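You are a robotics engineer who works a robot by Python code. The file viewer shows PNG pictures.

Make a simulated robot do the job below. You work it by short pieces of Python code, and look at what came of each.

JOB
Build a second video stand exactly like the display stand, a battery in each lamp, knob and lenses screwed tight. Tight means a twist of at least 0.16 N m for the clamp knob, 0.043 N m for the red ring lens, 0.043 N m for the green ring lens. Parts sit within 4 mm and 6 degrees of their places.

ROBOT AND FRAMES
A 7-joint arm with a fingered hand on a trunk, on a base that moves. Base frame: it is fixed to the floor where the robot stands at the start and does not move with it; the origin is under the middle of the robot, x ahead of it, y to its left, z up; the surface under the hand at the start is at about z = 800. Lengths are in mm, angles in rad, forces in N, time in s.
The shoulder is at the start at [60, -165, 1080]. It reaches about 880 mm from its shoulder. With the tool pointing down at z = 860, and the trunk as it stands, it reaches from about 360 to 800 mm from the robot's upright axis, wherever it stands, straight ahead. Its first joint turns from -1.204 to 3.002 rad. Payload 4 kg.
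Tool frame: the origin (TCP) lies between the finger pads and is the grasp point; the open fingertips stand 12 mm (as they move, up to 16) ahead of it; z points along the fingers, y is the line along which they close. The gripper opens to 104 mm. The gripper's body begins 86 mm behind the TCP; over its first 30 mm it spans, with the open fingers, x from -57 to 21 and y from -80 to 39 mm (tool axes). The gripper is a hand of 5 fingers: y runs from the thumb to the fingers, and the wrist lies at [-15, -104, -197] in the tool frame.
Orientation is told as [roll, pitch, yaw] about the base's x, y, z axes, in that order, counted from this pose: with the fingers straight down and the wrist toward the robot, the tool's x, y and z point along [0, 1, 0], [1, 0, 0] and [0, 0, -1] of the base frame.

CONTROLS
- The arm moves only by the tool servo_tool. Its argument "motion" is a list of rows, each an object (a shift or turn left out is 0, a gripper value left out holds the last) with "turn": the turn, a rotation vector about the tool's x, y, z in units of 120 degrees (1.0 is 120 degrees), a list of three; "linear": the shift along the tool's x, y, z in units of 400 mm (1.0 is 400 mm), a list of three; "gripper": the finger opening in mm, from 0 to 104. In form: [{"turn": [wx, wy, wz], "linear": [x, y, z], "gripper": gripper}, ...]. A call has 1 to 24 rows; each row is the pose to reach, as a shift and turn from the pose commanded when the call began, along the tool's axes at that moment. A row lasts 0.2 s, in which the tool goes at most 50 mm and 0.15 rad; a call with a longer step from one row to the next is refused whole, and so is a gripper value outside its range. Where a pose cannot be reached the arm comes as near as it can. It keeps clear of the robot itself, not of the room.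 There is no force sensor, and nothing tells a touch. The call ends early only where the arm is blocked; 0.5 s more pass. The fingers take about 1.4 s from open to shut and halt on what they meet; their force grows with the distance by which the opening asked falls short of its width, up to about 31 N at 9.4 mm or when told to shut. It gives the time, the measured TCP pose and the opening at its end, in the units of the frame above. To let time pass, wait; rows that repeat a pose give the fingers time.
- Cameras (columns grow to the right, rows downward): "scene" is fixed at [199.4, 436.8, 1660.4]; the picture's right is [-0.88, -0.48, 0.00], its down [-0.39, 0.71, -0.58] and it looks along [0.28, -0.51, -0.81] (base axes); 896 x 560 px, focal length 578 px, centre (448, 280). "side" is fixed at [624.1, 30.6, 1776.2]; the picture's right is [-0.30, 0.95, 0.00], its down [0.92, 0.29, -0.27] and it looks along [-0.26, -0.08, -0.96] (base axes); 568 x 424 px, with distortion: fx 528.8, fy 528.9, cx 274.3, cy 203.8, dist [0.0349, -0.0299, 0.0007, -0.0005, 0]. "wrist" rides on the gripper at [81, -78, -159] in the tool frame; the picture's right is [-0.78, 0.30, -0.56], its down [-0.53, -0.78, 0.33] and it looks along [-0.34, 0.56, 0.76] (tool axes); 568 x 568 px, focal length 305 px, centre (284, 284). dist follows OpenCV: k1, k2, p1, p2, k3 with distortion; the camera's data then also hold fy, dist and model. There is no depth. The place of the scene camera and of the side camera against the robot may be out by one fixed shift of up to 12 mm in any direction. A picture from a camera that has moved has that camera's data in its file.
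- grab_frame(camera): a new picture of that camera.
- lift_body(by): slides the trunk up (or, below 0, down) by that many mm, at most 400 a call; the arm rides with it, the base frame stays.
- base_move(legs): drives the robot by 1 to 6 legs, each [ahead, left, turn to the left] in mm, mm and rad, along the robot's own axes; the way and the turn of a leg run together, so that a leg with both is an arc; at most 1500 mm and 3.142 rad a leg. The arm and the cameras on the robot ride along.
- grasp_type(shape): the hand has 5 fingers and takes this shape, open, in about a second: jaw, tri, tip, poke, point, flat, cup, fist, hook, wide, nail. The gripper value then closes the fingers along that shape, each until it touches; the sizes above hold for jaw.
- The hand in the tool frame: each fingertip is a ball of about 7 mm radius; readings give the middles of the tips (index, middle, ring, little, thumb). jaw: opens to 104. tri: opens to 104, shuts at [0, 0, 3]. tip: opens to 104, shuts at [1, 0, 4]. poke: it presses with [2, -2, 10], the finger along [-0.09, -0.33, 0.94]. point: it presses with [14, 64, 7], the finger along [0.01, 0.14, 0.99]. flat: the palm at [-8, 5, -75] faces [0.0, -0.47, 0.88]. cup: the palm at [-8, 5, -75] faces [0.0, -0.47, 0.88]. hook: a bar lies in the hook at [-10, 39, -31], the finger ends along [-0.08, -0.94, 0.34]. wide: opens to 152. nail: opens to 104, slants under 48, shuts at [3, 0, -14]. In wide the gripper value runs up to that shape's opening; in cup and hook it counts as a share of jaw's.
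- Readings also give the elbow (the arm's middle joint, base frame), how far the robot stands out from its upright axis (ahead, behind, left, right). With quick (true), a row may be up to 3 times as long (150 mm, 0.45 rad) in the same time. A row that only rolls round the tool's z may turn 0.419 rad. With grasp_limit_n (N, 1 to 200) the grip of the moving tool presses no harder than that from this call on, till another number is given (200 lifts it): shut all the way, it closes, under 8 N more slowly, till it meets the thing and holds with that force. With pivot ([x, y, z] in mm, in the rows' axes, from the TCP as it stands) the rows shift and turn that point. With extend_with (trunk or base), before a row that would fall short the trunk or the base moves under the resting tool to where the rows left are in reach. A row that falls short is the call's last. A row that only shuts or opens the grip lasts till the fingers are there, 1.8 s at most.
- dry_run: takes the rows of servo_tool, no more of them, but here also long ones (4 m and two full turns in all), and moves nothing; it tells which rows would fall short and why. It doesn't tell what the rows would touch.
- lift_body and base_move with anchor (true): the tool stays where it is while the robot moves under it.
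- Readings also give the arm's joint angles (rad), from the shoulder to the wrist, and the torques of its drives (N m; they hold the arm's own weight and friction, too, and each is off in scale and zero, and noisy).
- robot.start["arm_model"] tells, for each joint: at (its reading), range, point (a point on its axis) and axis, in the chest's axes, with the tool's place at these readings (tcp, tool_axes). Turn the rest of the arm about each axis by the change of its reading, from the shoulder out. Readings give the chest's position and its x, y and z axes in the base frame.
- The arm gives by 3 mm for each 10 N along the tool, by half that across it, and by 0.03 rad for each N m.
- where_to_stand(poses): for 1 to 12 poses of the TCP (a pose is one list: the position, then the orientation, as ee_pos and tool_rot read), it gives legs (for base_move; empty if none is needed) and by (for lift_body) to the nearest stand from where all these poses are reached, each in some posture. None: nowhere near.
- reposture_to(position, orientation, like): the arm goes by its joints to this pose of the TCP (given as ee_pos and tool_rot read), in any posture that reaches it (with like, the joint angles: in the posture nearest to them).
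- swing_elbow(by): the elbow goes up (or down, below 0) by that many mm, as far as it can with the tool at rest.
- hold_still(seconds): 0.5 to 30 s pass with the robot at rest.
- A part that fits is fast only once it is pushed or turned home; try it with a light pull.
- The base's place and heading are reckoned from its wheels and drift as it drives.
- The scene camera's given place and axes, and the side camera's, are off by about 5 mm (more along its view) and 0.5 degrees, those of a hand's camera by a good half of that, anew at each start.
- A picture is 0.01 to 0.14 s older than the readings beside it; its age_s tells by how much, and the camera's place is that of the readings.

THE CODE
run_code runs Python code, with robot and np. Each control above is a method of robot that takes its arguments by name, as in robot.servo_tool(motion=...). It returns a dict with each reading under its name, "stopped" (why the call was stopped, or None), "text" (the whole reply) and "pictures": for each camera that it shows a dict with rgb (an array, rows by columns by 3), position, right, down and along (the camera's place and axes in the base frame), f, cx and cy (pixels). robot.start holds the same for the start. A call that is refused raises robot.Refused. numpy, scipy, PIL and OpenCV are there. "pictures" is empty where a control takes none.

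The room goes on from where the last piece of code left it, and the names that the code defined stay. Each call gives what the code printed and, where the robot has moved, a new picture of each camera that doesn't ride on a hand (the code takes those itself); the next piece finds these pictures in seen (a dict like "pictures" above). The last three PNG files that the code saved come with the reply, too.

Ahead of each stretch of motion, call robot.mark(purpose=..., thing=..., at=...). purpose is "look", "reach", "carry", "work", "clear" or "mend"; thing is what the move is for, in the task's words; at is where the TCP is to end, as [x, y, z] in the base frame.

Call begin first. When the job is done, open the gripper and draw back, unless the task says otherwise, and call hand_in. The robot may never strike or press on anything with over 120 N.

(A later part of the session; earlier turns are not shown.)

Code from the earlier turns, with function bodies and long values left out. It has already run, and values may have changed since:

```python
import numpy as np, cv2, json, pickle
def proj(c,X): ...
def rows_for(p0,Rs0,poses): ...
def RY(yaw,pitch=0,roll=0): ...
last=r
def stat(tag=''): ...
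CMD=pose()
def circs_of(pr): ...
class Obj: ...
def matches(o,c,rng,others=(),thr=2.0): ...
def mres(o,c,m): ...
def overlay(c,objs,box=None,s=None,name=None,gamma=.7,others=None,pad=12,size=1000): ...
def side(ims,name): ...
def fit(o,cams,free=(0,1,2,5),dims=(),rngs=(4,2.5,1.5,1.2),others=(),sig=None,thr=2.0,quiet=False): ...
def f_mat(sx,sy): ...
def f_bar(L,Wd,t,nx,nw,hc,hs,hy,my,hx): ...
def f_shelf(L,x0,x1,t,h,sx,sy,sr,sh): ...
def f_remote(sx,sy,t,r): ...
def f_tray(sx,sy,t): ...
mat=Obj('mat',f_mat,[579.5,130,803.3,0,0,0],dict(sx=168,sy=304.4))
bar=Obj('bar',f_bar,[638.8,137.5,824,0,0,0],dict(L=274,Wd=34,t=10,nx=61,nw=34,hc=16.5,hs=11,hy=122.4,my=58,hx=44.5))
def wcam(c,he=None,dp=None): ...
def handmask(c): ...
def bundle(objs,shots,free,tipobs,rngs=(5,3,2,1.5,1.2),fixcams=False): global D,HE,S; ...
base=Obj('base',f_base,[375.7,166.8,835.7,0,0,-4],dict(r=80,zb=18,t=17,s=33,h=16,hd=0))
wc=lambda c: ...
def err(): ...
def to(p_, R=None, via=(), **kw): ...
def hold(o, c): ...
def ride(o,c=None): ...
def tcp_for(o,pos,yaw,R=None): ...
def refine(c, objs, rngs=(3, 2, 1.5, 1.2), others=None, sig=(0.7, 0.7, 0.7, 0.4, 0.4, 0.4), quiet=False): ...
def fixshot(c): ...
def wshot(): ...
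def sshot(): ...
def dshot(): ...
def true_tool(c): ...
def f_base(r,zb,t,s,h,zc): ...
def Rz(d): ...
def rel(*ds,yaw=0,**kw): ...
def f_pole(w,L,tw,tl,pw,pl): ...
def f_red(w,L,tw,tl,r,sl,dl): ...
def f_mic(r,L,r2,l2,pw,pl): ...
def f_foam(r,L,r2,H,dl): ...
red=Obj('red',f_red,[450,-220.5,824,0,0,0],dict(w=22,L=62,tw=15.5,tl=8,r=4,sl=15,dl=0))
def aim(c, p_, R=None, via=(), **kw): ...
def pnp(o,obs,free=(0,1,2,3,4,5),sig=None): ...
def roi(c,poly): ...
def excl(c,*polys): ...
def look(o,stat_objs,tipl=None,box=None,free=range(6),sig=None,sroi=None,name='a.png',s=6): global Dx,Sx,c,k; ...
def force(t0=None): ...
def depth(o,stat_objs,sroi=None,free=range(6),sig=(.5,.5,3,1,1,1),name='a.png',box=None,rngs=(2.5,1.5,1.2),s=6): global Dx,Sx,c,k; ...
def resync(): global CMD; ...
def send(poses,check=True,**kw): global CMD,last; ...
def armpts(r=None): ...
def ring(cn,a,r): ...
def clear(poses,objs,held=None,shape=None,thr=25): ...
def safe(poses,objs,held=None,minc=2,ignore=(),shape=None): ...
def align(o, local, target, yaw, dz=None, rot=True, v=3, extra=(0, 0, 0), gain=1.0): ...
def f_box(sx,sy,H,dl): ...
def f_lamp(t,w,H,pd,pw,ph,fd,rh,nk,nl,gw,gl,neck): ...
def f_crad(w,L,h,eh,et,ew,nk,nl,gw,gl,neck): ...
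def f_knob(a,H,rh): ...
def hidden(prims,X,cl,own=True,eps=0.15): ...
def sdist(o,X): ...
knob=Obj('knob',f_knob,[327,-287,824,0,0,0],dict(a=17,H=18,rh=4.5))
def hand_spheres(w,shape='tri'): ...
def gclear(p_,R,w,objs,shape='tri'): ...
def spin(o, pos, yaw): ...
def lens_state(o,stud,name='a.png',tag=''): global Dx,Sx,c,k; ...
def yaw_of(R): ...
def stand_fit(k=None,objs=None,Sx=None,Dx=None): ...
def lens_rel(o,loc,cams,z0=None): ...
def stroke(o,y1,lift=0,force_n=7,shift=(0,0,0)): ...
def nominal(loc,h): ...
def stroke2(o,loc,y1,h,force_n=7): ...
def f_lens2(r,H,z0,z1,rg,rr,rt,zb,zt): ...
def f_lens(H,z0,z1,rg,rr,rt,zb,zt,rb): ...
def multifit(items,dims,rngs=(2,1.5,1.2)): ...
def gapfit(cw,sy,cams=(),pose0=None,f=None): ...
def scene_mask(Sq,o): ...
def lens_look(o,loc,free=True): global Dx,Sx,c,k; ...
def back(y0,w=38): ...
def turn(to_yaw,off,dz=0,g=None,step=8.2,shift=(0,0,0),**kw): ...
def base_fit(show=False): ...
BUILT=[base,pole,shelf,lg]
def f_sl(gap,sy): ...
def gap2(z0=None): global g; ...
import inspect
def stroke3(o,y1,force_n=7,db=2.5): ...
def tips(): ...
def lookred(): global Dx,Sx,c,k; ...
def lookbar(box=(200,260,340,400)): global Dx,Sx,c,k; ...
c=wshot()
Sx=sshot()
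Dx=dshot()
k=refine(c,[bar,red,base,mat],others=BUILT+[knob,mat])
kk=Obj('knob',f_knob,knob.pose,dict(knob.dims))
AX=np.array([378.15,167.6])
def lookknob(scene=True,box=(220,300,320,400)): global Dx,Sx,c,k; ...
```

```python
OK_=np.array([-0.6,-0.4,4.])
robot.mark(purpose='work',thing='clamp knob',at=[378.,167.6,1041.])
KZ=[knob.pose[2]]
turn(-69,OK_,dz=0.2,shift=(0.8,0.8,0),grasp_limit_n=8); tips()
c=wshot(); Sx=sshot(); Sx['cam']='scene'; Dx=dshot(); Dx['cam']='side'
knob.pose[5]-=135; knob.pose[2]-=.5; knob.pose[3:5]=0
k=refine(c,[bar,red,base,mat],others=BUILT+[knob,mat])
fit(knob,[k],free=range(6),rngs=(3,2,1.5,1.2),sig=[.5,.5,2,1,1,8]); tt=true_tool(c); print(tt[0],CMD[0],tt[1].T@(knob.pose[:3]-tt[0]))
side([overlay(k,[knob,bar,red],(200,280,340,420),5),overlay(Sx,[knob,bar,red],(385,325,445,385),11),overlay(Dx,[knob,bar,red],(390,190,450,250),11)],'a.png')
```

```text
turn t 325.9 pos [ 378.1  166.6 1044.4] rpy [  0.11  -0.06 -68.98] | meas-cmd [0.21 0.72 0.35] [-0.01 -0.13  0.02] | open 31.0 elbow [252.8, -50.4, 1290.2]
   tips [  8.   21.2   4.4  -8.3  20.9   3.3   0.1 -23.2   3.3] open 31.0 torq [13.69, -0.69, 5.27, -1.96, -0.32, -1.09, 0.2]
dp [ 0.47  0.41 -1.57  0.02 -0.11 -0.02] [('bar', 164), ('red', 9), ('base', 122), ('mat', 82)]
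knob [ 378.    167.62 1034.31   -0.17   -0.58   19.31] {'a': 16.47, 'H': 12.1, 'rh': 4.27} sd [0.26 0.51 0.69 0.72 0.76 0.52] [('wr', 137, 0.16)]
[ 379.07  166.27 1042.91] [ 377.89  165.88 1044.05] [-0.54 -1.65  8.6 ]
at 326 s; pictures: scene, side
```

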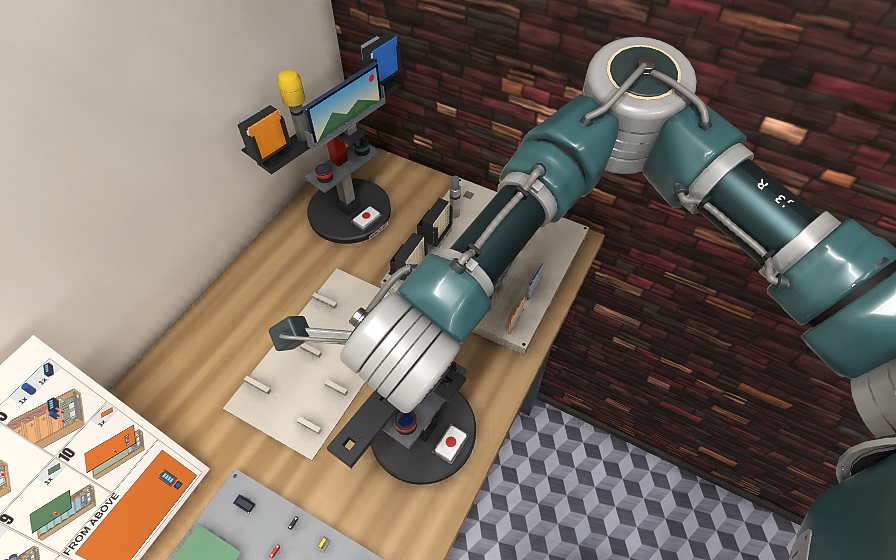

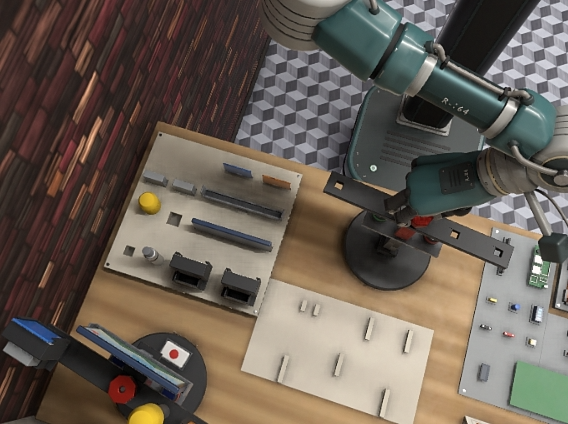

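```python
def kback(y0,w=50,dz=0):
    y1=yaw_of(CMD[1]); n=int(np.ceil(abs(y0-y1)/16))+1; wts=np.ones(n); wts[[0,-1]]=.5; us=np.cumsum(wts)/wts.sum()
    cen=CMD[0]+CMD[1]@OK_; 
    send([(CMD[0],CMD[1],w)]+[(CMD[0]+[0,0,dz*u],CMD[1]@Rz(-(y0-y1)*u),w) for u in us])
def klook(dyaw=0):
    global c,k,Sx,Dx
    c=wshot(); Sx=sshot(); Sx['cam']='scene'; Dx=dshot(); Dx['cam']='side'
    k=refine(c,[base,mat],others=BUILT+[knob,mat],quiet=True)
    b=Obj('bar',bar.f,bar.pose,dict(bar.dims)); fit(b,[k],free=range(6),rngs=(5,3,2,1.2),others=[knob],sig=[1,1,.5,1,1,3],quiet=True); bar.pose[:]=b.pose
    knob.pose[:2]=bar.pose[:2]; knob.pose[3:5]=0; knob.pose[5]+=dyaw
    fit(knob,[k],free=(2,5),rngs=(4,2.5,1.5,1.2),sig=[2,10],quiet=True)
    tt=true_tool(c); e=tt[1].T@(knob.pose[:3]-tt[0]); KZ.append(knob.pose[2]-bar.pose[2])
    print('H %.2f'%KZ[-1],'knob yaw %.1f rel %.1f'%(knob.pose[5],(knob.pose[5]-yaw_of(tt[1])+22.5)%45-22.5),'bar',bar.pose,'inhand',e,'dp',c['dp']*[1,1,1,57,57,57]); tips()
    return overlay(k,[knob,bar],(200,280,340,420),4)
KZ=[]
kback(156,dz=0.5)
side([klook(),overlay(Sx,[knob,bar,base],(320,270,500,490),3)],'a.png')
```

```text
would fall short: row 14, 15, 16, 17 (row 14: joint 3, 7 at its end (1 is at the shoulder); short by 1.0 mm and 1.99 rad; another posture of the arm reaches the last pose; with extend_with the robot looks for a place from which the rows are in reach)
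fingertips at the last pose, as now bent (base frame): [[356.0, 168.0, 1040.0], [363.0, 183.0, 1041.0], [393.0, 187.0, 1109.0], [399.0, 198.0, 1115.0], [400.0, 157.0, 1041.0]]
Traceback (most recent call last):
  File "code124", line 17, in <module>
    kback(156,dz=0.5)
    ~~~~~^^^^^^^^^^^^
  File "code124", line 5, in kback
    send([(CMD[0],CMD[1],w)]+[(CMD[0]+[0,0,dz*u],CMD[1]@Rz(-(y0-y1)*u),w) for u in us])
    ~~~~^^^^^^^^^^^^^^^^^^^^^^^^^^^^^^^^^^^^^^^^^^^^^^^^^^^^^^^^^^^^^^^^^^^^^^^^^^^^^^^
  File "code44", line 11, in send
    if not tx.startswith('every row'): print(tx); raise RuntimeError('would fall short; nothing moved')
                                                  ^^^^^^^^^^^^^^^^^^^^^^^^^^^^^^^^^^^^^^^^^^^^^^^^^^^^^
RuntimeError: would fall short; nothing moved
at 326 s; pictures: scene, side
```

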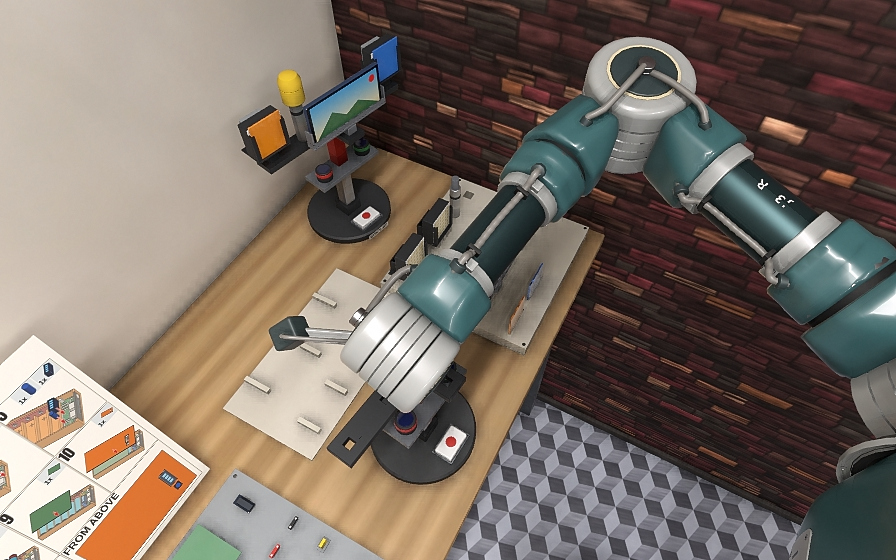

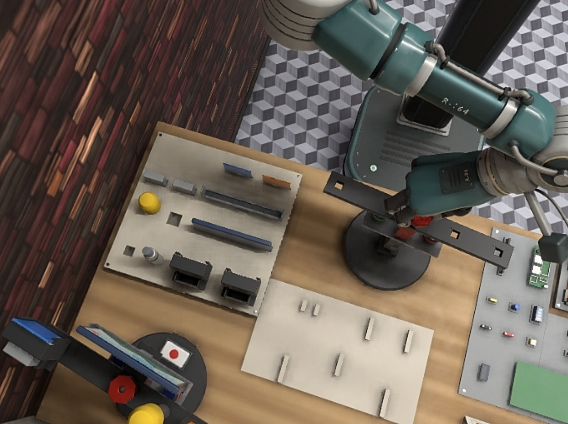

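```python
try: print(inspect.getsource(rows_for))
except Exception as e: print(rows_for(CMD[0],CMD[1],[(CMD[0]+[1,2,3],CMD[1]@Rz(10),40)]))
_rows_for=rows_for
def rows_for(p,R,poses):
    rows=_rows_for(p,R,poses); prev=np.zeros(3); U=np.radians(120)
    for r in rows:
        v=np.array(r.get('turn',[0,0,0]),float)*U; n=np.linalg.norm(v)
        if n>1e-6:
            alt=v*(1-2*np.pi/n)
            if np.linalg.norm(alt-prev)<np.linalg.norm(v-prev): v=alt; r['turn']=(v/U).tolist()
        prev=v
    return rows
ps=[(CMD[0],CMD[1]@Rz(-a),50) for a in np.linspace(0,225,16)]
rw=rows_for(CMD[0],CMD[1],ps); print([np.round(r['turn'],2).tolist() for r in rw]); print(robot.dry_run(motion=rw)['text'])
```

```text
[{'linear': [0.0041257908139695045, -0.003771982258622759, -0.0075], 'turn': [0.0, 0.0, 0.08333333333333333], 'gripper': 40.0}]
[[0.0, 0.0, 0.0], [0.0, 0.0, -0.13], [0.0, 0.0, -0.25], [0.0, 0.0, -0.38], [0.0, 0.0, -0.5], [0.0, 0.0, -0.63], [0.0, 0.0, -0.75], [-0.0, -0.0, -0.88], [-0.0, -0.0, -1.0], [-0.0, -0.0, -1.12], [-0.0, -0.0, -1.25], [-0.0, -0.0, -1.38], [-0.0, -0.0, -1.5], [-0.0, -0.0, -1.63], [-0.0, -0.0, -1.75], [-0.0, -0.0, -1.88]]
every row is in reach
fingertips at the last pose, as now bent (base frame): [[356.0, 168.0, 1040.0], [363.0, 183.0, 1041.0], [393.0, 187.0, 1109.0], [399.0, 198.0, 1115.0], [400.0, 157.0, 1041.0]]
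at 326 s; pictures: scene, side
```

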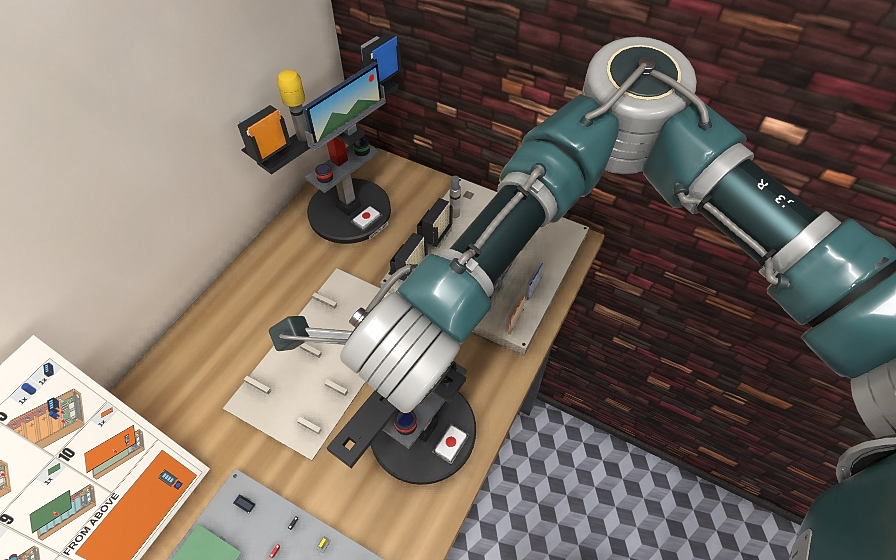

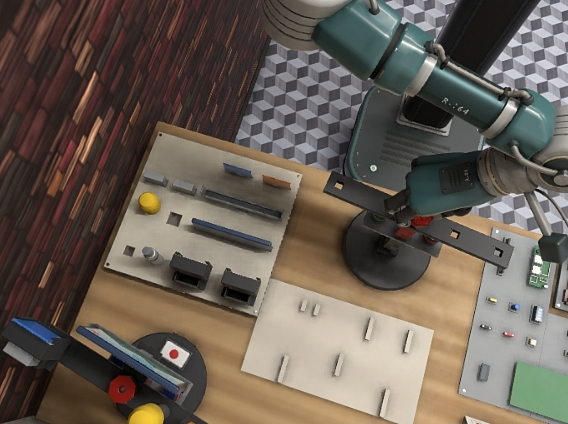

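```python
kback(156,w=52)
side([klook(),overlay(Sx,[knob,bar,base],(320,270,500,490),3)],'a.png')
```

```text
H 10.73 knob yaw 17.9 rel -3.2 bar [ 378.07  168.3  1023.56   -1.48    0.94   -6.49] inhand [-0.6  -0.07  7.82] dp [ 0.1   2.31 -2.02  0.01  0.    0.02]
   tips [  7.8  32.7   3.6  -8.1  32.    3.7   0.6 -34.4   3.7] open 51.9 torq [16.97, -1.38, 7.46, -1.51, 0.63, -0.22, 0.18]
at 331 s; pictures: scene, side, a.png
```

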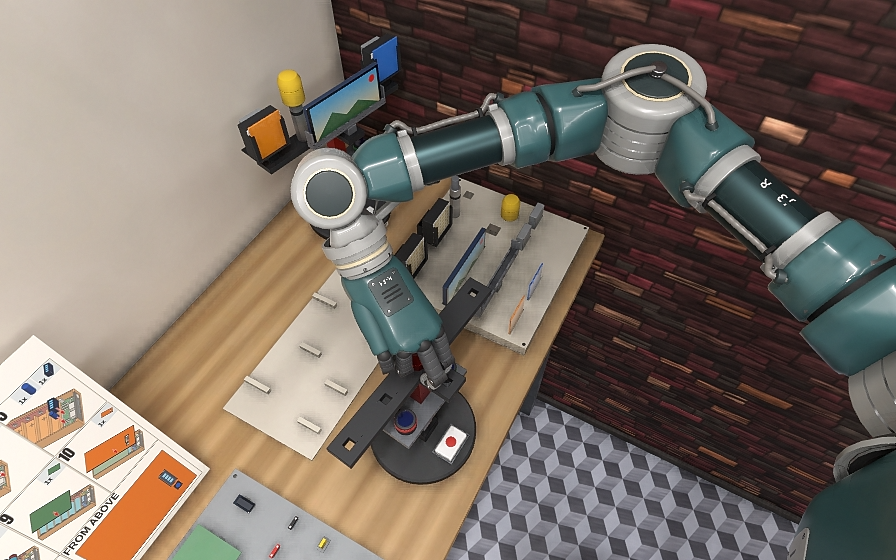

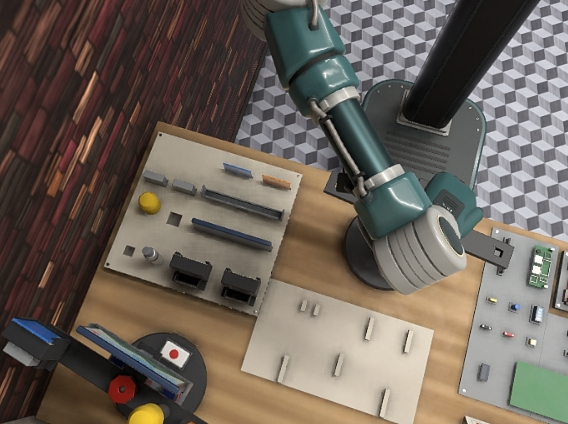

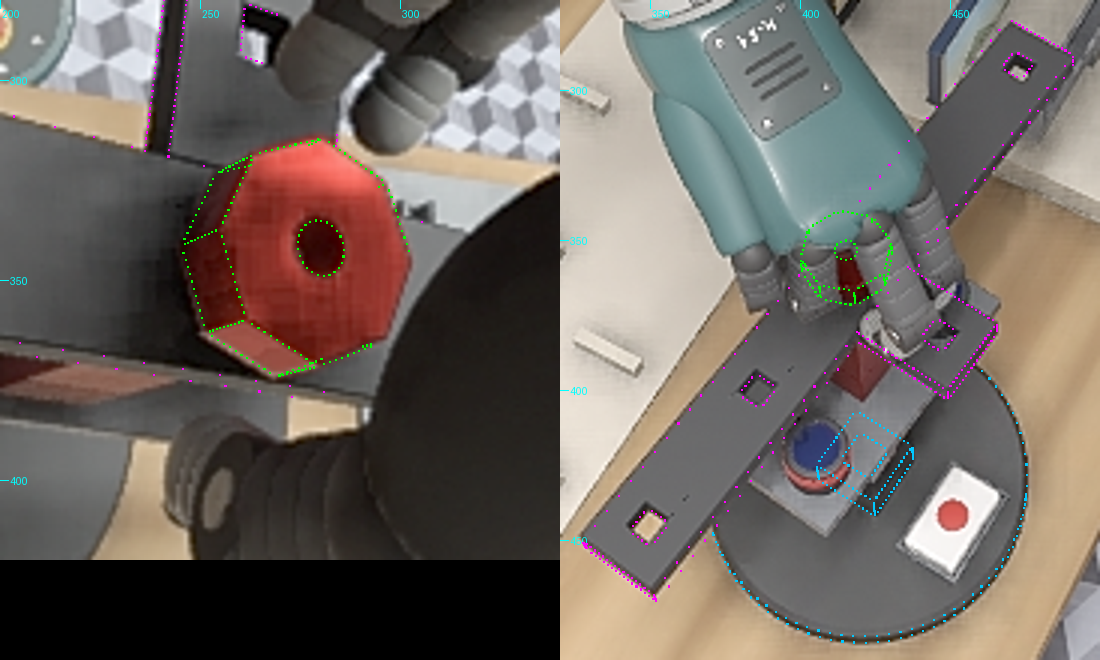

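```python
def klook(dyaw=0):
    global c,k,Sx,Dx
    c=wshot(); Sx=sshot(); Sx['cam']='scene'; Dx=dshot(); Dx['cam']='side'
    Sb=excl(Sx,[(335,200),(440,200),(448,330),(470,365),(450,392),(415,385),(380,378)])
    b=Obj('bar',bar.f,np.r_[bar.pose[:2],1024.3,0,0,bar.pose[5]],dict(bar.dims)); fit(b,[Sb],free=(0,1,5),rngs=(5,3,2,1.2),others=[knob],sig=[2,2,5],quiet=True); bar.pose[:]=b.pose
    k=refine(c,[bar,base],others=BUILT+[knob,mat],rngs=(5,3,2,1.2),quiet=True)
    knob.pose[:2]=bar.pose[:2]; knob.pose[3:5]=0; knob.pose[5]+=dyaw
    fit(knob,[k],free=(2,5),rngs=(4,2.5,1.5,1.2),sig=[2,10],quiet=True)
    tt=true_tool(c); e=tt[1].T@(knob.pose[:3]-tt[0]); KZ.append(knob.pose[2]-bar.pose[2])
    print('H %.2f'%KZ[-1],'knob yaw %.1f rel %.1f'%(knob.pose[5],(knob.pose[5]-yaw_of(tt[1])+22.5)%45-22.5),'bar',bar.pose,'inhand',e,'dp',c['dp']*[1,1,1,57,57,57]); tips()
    return overlay(k,[knob,bar],(200,280,340,420),4)
i0=klook()
def kstroke(y1,f=8,dz=-0.8):
    tt=true_tool(c); e=tt[1].T@(knob.pose[:3]-tt[0]); d=tt[1]@(e-np.array([-0.4,-1.0,9.6])); d=d if np.linalg.norm(d)>1.5 else 0*d; print('shift',d)
    send([(CMD[0]+d,CMD[1],0),(CMD[0]+d,CMD[1],0)],grasp_limit_n=f); tips()
    turn(y1,OK_,dz=dz); tips()
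kstroke(-69); kback(156,w=52); i1=klook(-225)
side([i0,i1],'a.png')
```

```text
H 10.17 knob yaw 18.0 rel -3.0 bar [ 378.17  167.55 1024.3     0.      0.     -6.74] inhand [-0.52 -0.07  7.74] dp [ 0.22  1.62 -1.92  0.14 -0.05  0.01]
   tips [  7.8  32.7   3.6  -8.1  32.    3.7   0.6 -34.4   3.7] open 51.9 torq [16.97, -1.38, 7.46, -1.51, 0.63, -0.22, 0.18]
shift [-0.79  0.47  1.87]
   tips [  8.1  25.6   3.3  -8.3  23.7   3.8  -0.3 -26.    2.9] open 36.1 torq [17.11, -1.56, 7.62, -1.7, 0.7, -0.29, 0.17]
turn t 338.5 pos [ 379.   166.8 1043.8] rpy [  0.11  -0.06 -69.1 ] | meas-cmd [ 0.59  0.22 -1.32] [-0.01 -0.13 -0.1 ] | open 28.5 elbow [246.1, -31.5, 1349.8]
   tips [  7.7  20.1   4.7  -9.   19.5   4.4  -1.5 -23.3   2.4] open 28.5 torq [15.09, -1.61, 6.61, -4.38, -1.62, -0.2, 0.43]
H 8.98 knob yaw -201.4 rel 3.0 bar [ 378.2   167.56 1024.3     0.      0.     -6.73] inhand [-0.06  1.05  9.41] dp [ 1.25  2.03 -2.46  0.29 -0.   -0.15]
   tips [  8.9  32.1   4.2  -9.7  33.    4.   -0.9 -34.4   3.5] open 51.5 torq [16.88, -2.47, 7.75, -1.33, 0.62, -0.36, 0.1]
at 343 s; pictures: scene, side, a.png
```

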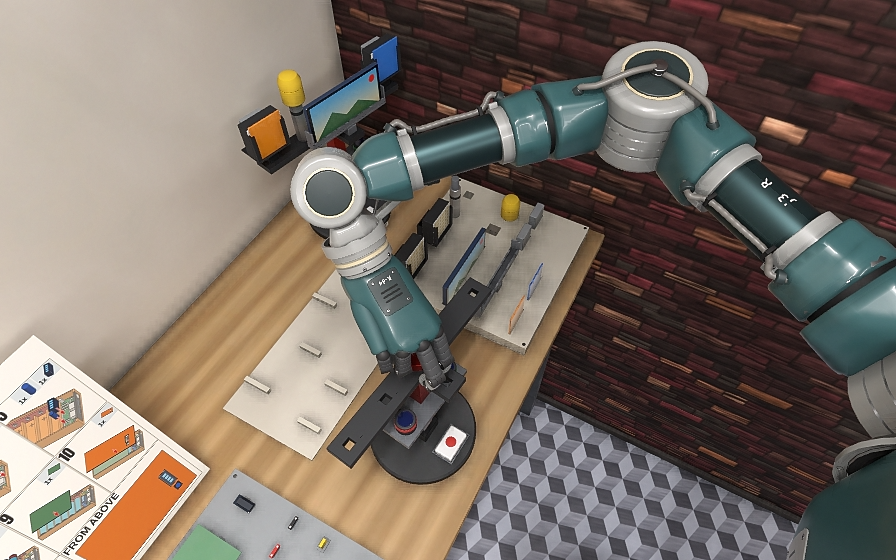

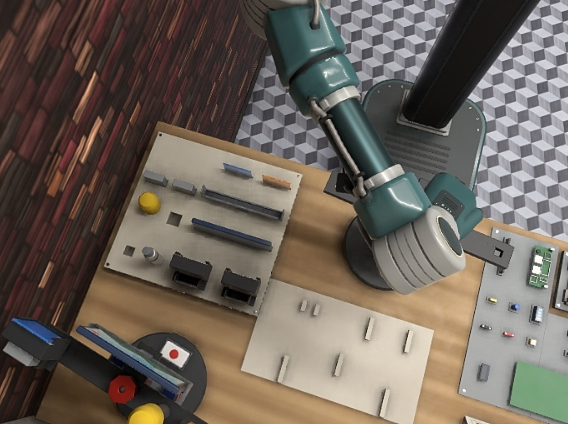

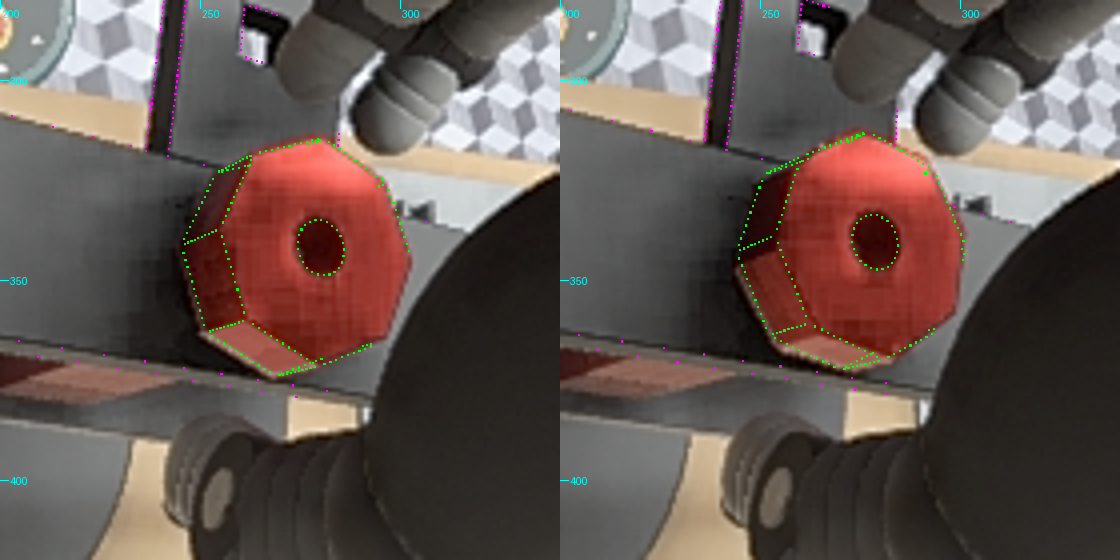

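```python
def kfit():
    best=None
    for dy in range(0,45,9):
        o=Obj('knob',f_knob,knob.pose,dict(knob.dims)); o.pose[5]+=dy
        fit(o,[k],free=(2,5),rngs=(2.5,1.5,1.2),sig=[1.5,10],quiet=True)
        m=matches(o,k,1.0,[]); n=len(m['idx']) if m else 0; r=np.abs(mres(o,k,m)).mean() if m else 9
        sc=n*(1-r)
        if best is None or sc>best[0]: best=(sc,o.pose.copy(),n,r)
    knob.pose[:]=best[1]; knob.pose[5]=(knob.pose[5]+22.5)%45-22.5
    tt=true_tool(c); rel_=(knob.pose[5]-yaw_of(tt[1])+22.5)%45-22.5; KZ[-1]=knob.pose[2]-bar.pose[2]
    print('H %.2f yaw %.1f rel %.1f n %d r %.2f'%(KZ[-1],knob.pose[5],rel_,best[2],best[3])); return rel_
rl=kfit(); overlay(k,[knob,bar],(200,280,340,420),5,'a.png'); print(last['joint angles'])
```

```text
H 9.06 yaw -14.4 rel 9.9 n 186 r 0.34
[1.7, 0.579, -1.77, 1.386, 2.309, -1.693, -1.918]
at 343 s; pictures: a.png
```

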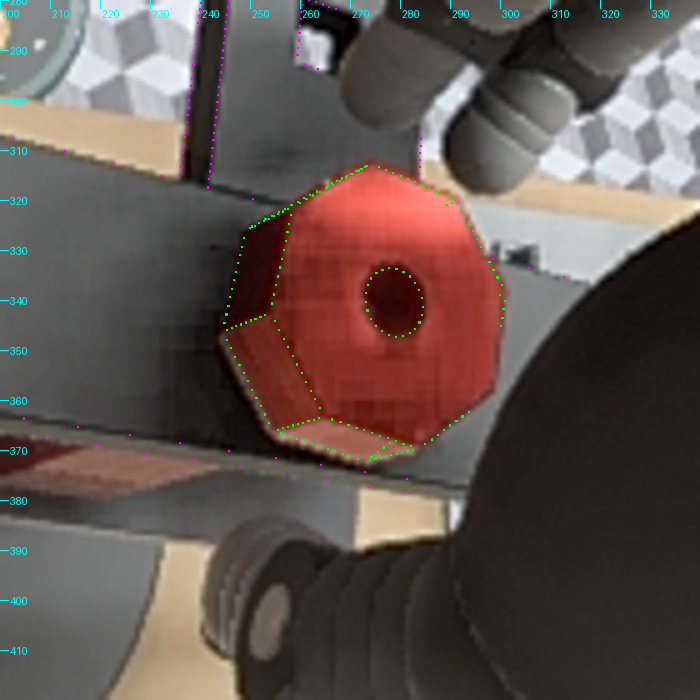

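```python
def kstroke(y1,f=8,dz=-0.9,dyaw=0):
    tt=true_tool(c); e=tt[1].T@(knob.pose[:3]-tt[0]); d=tt[1]@(e-np.array([-0.4,-0.8,9.6])); d=d if np.linalg.norm(d)>2.0 else 0*d; print('shift',d)
    R=Rz(dyaw)@CMD[1]; pre=[(CMD[0]+d,R,46)] if (np.any(d) or dyaw) else []
    send(pre+[(CMD[0]+d,R,0)],grasp_limit_n=f); tips()
    turn(y1,OK_,dz=dz); tips()
kstroke(-69); kback(156,w=52); klook(-225); rl=kfit()
overlay(k,[knob,bar],(200,280,340,420),5,'a.png')
```

```text
shift [-0.  0.  0.]
   tips [  8.   21.7   4.7  -7.9  21.6   3.5   0.3 -22.2   3.2] open 29.8 torq [16.98, -0.98, 7.39, -2.05, 0.36, -0.27, 0.13]
turn t 351.8 pos [ 379.7  166.8 1043.6] rpy [  0.17   0.   -68.87] | meas-cmd [-0.03 -0.01 -0.62] [ 0.06 -0.16  0.13] | open 29.0 elbow [248.0, -34.2, 1340.4]
   tips [  9.1  20.    4.1  -8.9  18.8   2.7  -0.8 -22.4   2.6] open 29.0 torq [15.77, -1.2, 7.33, -5.01, -1.98, -0.31, 0.52]
H 8.51 knob yaw -235.4 rel 13.5 bar [ 378.27  167.62 1024.3     0.      0.     -6.76] inhand [1.3  2.11 8.46] dp [-0.08  1.66 -1.9   0.19  0.   -0.01]
   tips [  7.4  32.7   3.4  -8.8  32.8   4.   -0.7 -33.8   3. ] open 52.1 torq [17.38, -1.43, 7.68, -1.67, 0.79, -0.38, 0.21]
H 8.51 yaw -10.4 rel 13.5 n 191 r 0.31
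at 357 s; pictures: scene, side, a.png
```

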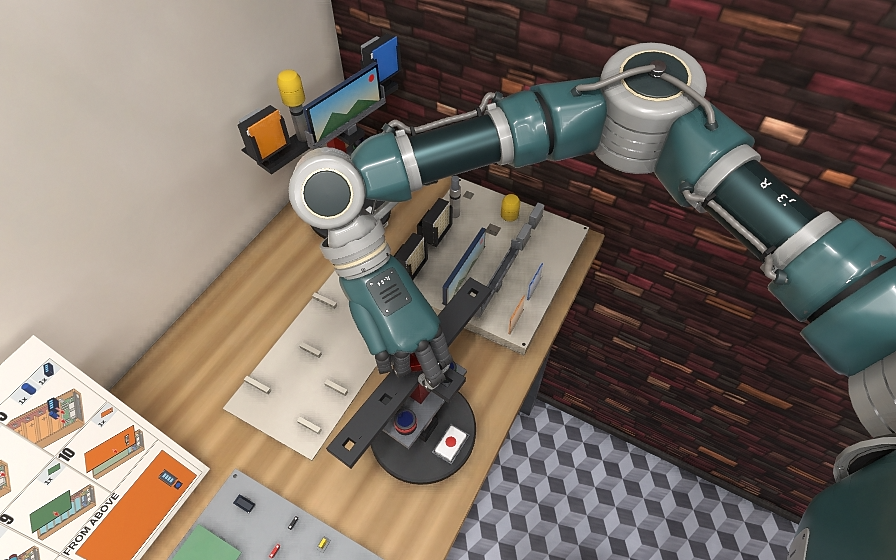

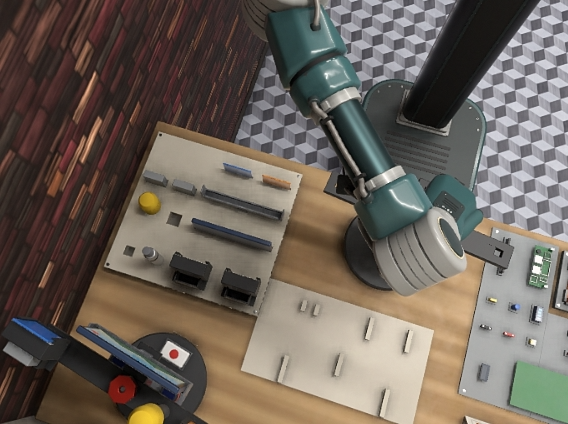

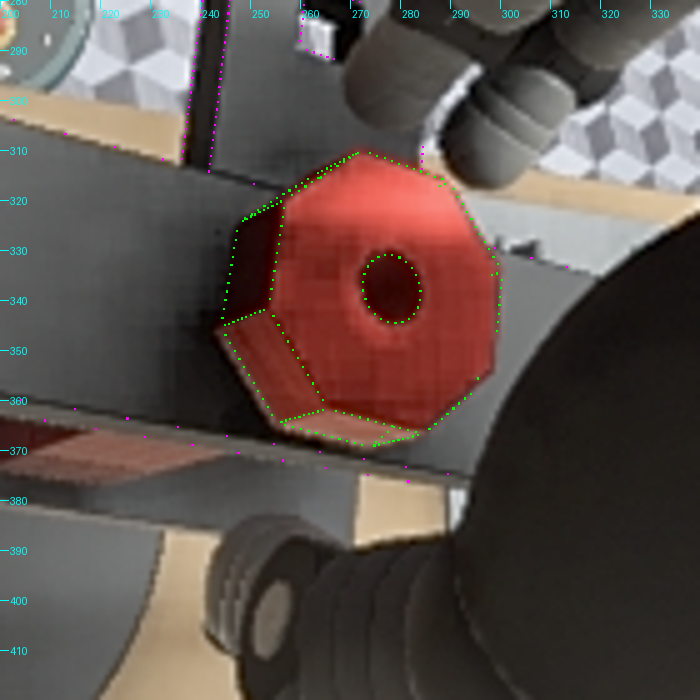

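```python
def kstroke(y1,f=8,dz=-0.8,dyaw=0,end=(377.9,166.2)):
    tt=true_tool(c); R=Rz(dyaw)@CMD[1]; want=knob.pose[:3]-(Rz(dyaw)@tt[1])@np.array([-0.3,-0.8,9.3]); d=want-tt[0]; print('shift',d)
    p=CMD[0]+d
    send([(p,R,46),(p,R,0)],grasp_limit_n=f); tips()
    y0=yaw_of(R); n=int(np.ceil(abs(y1-y0)/8.2))+1; wts=np.ones(n); wts[[0,-1]]=.5; us=np.cumsum(wts)/wts.sum()
    c0=p+R@OK_; c1=np.r_[end,p[2]+dz]+RY(-69)@OK_
    send([(c0+(c1-c0)*u*(y0-y1)/(y0+69)-RY(y0+u*(y1-y0))@OK_,RY(y0+u*(y1-y0)),None) for u in us]); stat('turn'); tips()
kstroke(-69,dyaw=7); kback(156,w=52); klook(0); rl=kfit()
overlay(k,[knob,bar],(200,280,340,420),5,'a.png')
```

```text
shift [-3.3  -0.4   0.84]
   tips [  9.3  19.5   2.7  -8.6  21.1   4.2   0.6 -24.2   3.2] open 31.9 torq [16.92, -2.0, 7.6, -1.93, 0.59, -0.35, 0.12]
turn t 365.4 pos [ 379.1  166.7 1044.5] rpy [  0.     0.23 -69.21] | meas-cmd [1.2  0.5  0.24] [ 0.21  0.08 -0.21] | open 28.0 elbow [246.5, -36.6, 1340.3]
   tips [  7.4  20.    4.1  -9.4  18.6   4.2  -0.1 -23.2   2.9] open 28.0 torq [15.68, -1.44, 7.06, -2.97, -0.61, -1.06, 0.25]
H 7.69 knob yaw -13.6 rel 10.3 bar [ 378.28  167.6  1024.3     0.      0.     -6.77] inhand [-0.66  0.7   8.97] dp [ 0.77  1.41 -3.21  0.05 -0.27 -0.11]
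   tips [  9.2  33.2   3.5  -9.6  33.6   3.8  -0.1 -34.    2.9] open 51.8 torq [17.4, -1.17, 7.87, -1.92, 0.81, -0.4, 0.17]
H 7.69 yaw -13.7 rel 10.3 n 188 r 0.28
at 370 s; pictures: scene, side, a.png
```

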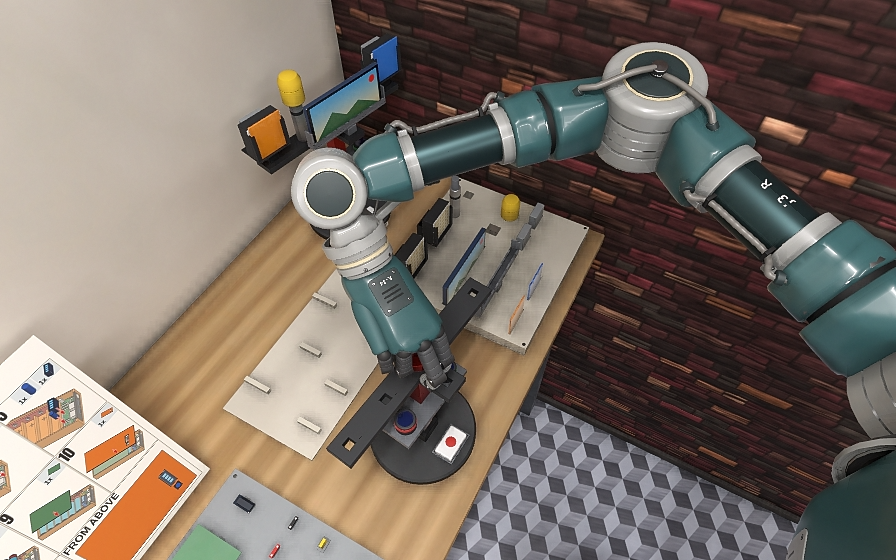

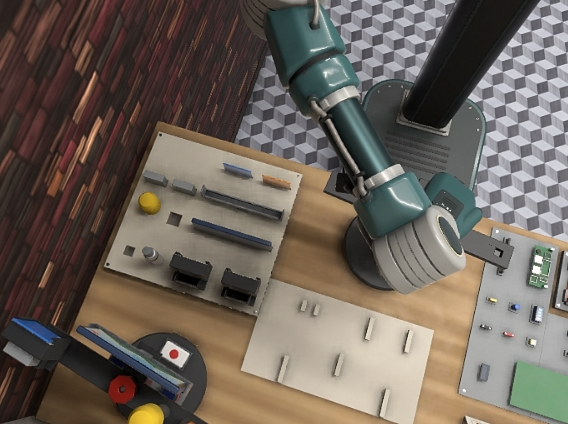

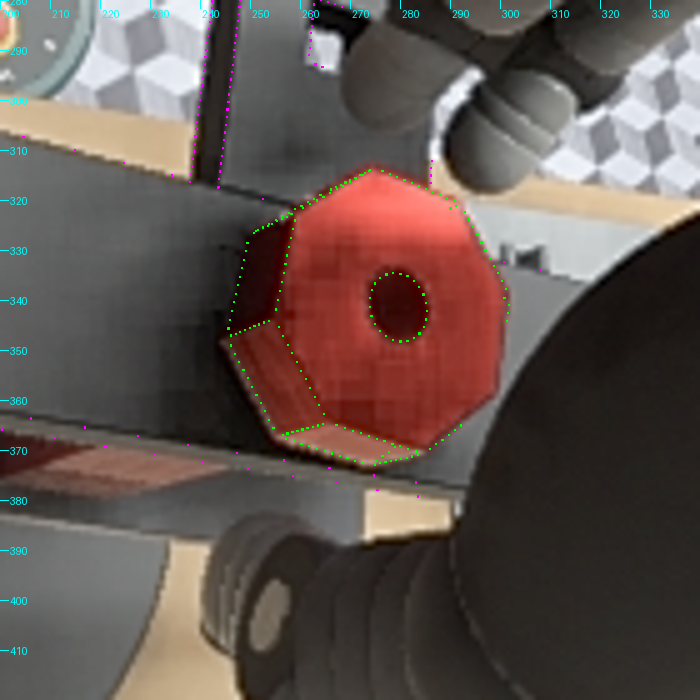

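```python
def kgrip(f=8,dyaw=0):
    tt=true_tool(c); R=Rz(dyaw)@CMD[1]; want=knob.pose[:3]-(Rz(dyaw)@tt[1])@np.array([-0.3,-0.8,9.3]); d=want-tt[0]; print('shift',d)
    p=CMD[0]+d
    send([(p,R,46),(p,R,0)],grasp_limit_n=f); tips()
def kturn(y1,dz=-0.8,end=(377.6,166.2),step=8.2,**kw):
    p,R=CMD; y0=yaw_of(R); n=int(np.ceil(abs(y1-y0)/step))+1; wts=np.ones(n); wts[[0,-1]]=.5; us=np.cumsum(wts)/wts.sum()
    c0=p+R@OK_; c1=np.r_[end,p[2]+dz*(y0+69)/228]+RY(-69)@OK_
    send([(c0+(c1-c0)*u*(y0-y1)/(y0+69)-RY(y0+u*(y1-y0))@OK_,RY(y0+u*(y1-y0)),None) for u in us],**kw); stat('turn'); tips()
def kin():
    # knob angle in the hand and the bar's angle
    global c,k,Sx,Dx
    c=wshot(); Sx=sshot(); Sx['cam']='scene'; Dx=dshot(); Dx['cam']='side'
    b=Obj('bar',bar.f,np.r_[bar.pose[:2],1024.3,0,0,bar.pose[5]],dict(bar.dims))
    Sb=roi(Sx,[(315,455),(350,480),(405,410),(372,378)])
    fit(b,[Sb],free=(5,),rngs=(6,3,2,1.2),others=[knob],sig=[5],quiet=True); bar.pose[:]=b.pose; print('bar yaw',b.pose[5])
    k=refine(c,[bar,base,mat],others=BUILT+[knob,mat],rngs=(5,3,2,1.2),quiet=True); KZ.append(0); kfit()
    return overlay(k,[knob,bar],(200,280,340,420),4)
kgrip(8,dyaw=7); i0=kin()
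kturn(55); i1=kin()
side([i0,i1],'a.png')
```

```text
shift [-1.22  0.83  0.33]
   tips [  8.1  21.5   4.3  -9.3  20.9   3.8  -0.1 -22.4   2.5] open 28.8 torq [17.51, -0.94, 7.68, -1.53, 0.65, -0.43, 0.17]
bar yaw -6.824926291324345
H 7.75 yaw -13.2 rel 3.9 n 125 r 0.26
turn t 376.0 pos [ 376.8  168.1 1043.9] rpy [ 0.46 -0.06 54.89] | meas-cmd [-0.02  0.47 -0.31] [ 0.31  0.34 -0.11] | open 27.6 elbow [141.5, -174.5, 1319.7]
   tips [  8.1  21.5   4.3  -7.9  21.1   3.6  -0.1 -22.4   2.5] open 27.6 torq [13.1, -4.43, 8.32, -0.74, 0.46, 0.83, 0.26]
bar yaw -6.597128236939887
H 7.44 yaw 19.1 rel 8.8 n 136 r 0.27
at 376 s; pictures: scene, side, a.png
```

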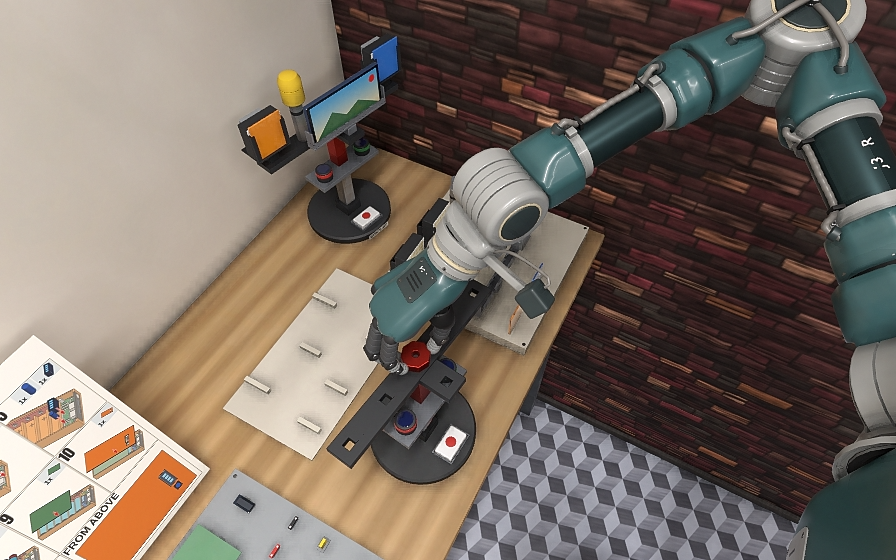

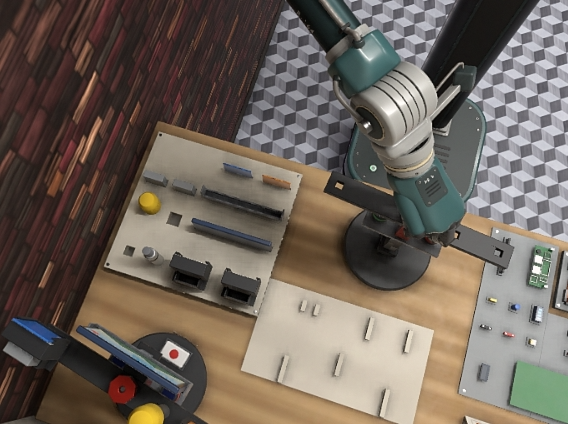

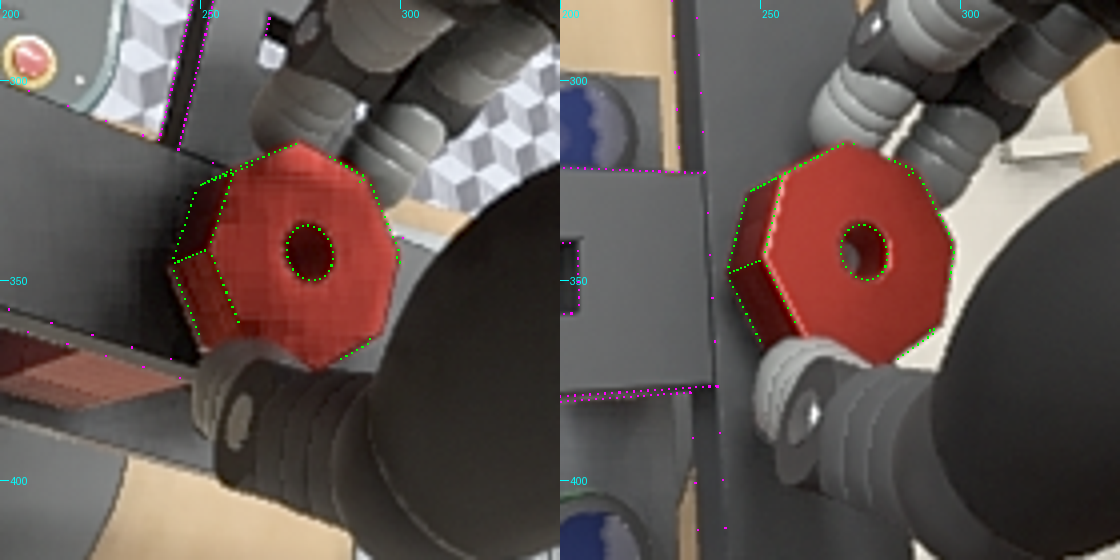

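```python
kturn(-69); i0=kin()
side([i0],'a.png')
```

```text
turn t 379.7 pos [ 377.4  168.3 1043.6] rpy [ -0.23   0.29 -69.16] | meas-cmd [-0.2   2.1  -0.17] [ 0.19  0.32 -0.16] | open 27.3 elbow [242.5, -27.9, 1351.8]
   tips [  7.7  20.8   4.   -8.   19.1   3.2  -0.1 -22.4   2.5] open 27.3 torq [16.14, -1.64, 7.76, -3.59, -1.21, -0.52, 0.39]
bar yaw -7.003712208329996
H 6.67 yaw -15.5 rel 8.3 n 128 r 0.29
at 380 s; pictures: scene, side, a.png
```

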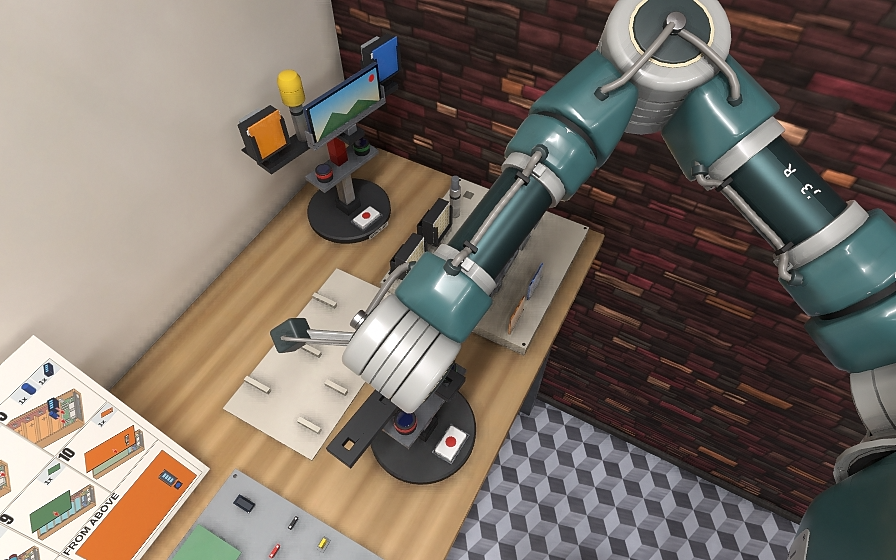

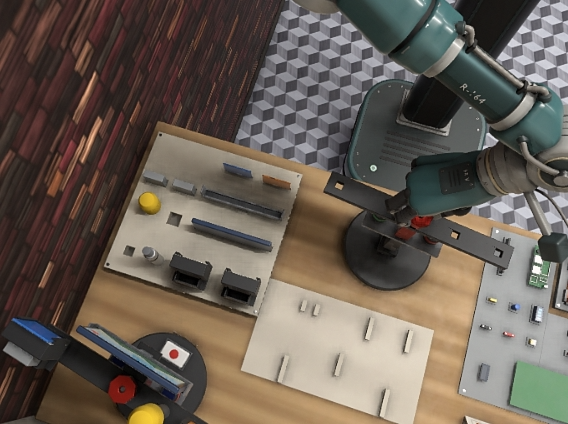

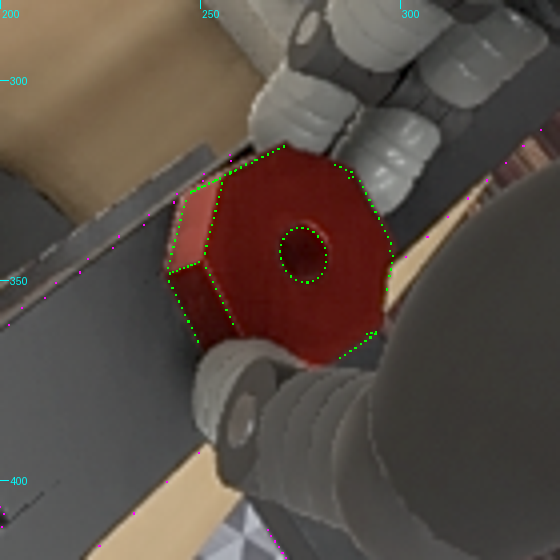

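```python
kback(163,w=52); klook(0); kfit()
kgrip(9); ims=[]
for y in (103,48,-10,-69):
    kturn(y); ims.append(kin())
    rl=(knob.pose[5]-y+22.5)%45-22.5
    if abs(rl-7)>6 or bar.pose[5]<-8: print('stall?'); break
side(ims,'a.png')
```

```text
H 7.68 knob yaw -14.6 rel 2.1 bar [ 378.28  167.61 1024.3     0.      0.     -6.78] inhand [0.68 0.05 9.8 ] dp [-0.75  2.79 -2.3  -0.94 -0.49  0.3 ]
   tips [  8.4  33.2   5.   -7.9  33.4   3.9  -0.3 -33.4   2.8] open 51.7 torq [16.66, -2.34, 7.24, -1.98, 0.66, -0.42, 0.22]
H 7.68 yaw -14.6 rel 2.1 n 190 r 0.31
shift [-1.09 -0.7  -0.5 ]
   tips [  8.2  22.2   3.2  -9.4  22.5   3.7   0.1 -21.8   3.4] open 30.4 torq [17.17, -1.94, 7.8, -2.23, 0.52, -0.26, 0.12]
turn t 389.0 pos [ 376.4  166.2 1043.5] rpy [  0.23  -0.4  103.36] | meas-cmd [ 0.05 -0.11  0.44] [0.34 0.31 0.36] | open 29.1 elbow [180.2, -148.2, 1286.6]
   tips [  8.6  20.3   3.5  -9.4  22.5   3.7   0.1 -21.8   3.4] open 29.1 torq [14.07, -1.57, 7.96, -2.28, 0.39, 0.04, 0.12]
bar yaw -6.917402818575566
H 6.63 yaw 17.4 rel 4.3 n 126 r 0.25
turn t 391.1 pos [ 378.2  166.1 1043.6] rpy [ 0.29  0.   48.19] | meas-cmd [ 1.4  -0.75  0.73] [0.19 0.21 0.19] | open 29.5 elbow [141.2, -175.6, 1327.5]
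   tips [  8.5  22.1   3.9  -9.2  20.5   3.6   0.1 -21.8   3.4] open 29.5 torq [12.13, -4.76, 7.31, -1.71, -0.02, 0.2, 0.09]
bar yaw -6.806727567073959
H 6.58 yaw 11.0 rel 7.8 n 138 r 0.20
turn t 393.2 pos [ 378.7  166.  1043.5] rpy [  0.17   0.11 -10.2 ] | meas-cmd [ 1.26 -0.78  0.83] [ 0.19  0.08 -0.2 ] | open 27.8 elbow [189.2, -119.2, 1348.5]
   tips [  8.2  21.3   4.5  -7.8  19.9   4.    0.1 -21.8   3.4] open 27.8 torq [12.76, -2.85, 7.09, -3.35, -0.96, -0.43, 0.19]
bar yaw -6.99837774581202
H 6.23 yaw -0.2 rel 9.6 n 144 r 0.25
turn t 395.3 pos [ 378.6  165.9 1043.2] rpy [ -0.06   0.29 -68.98] | meas-cmd [ 1.   -0.3   0.74] [0.25 0.16 0.02] | open 28.4 elbow [243.0, -33.2, 1348.1]
   tips [  8.3  19.9   3.8  -9.4  19.    3.5  -0.7 -23.2   2.7] open 28.4 torq [15.0, -0.54, 5.86, -3.77, -1.08, -1.02, 0.35]
bar yaw -7.052940192159502
H 6.22 yaw -13.2 rel 10.8 n 140 r 0.25
at 395 s; pictures: scene, side
```

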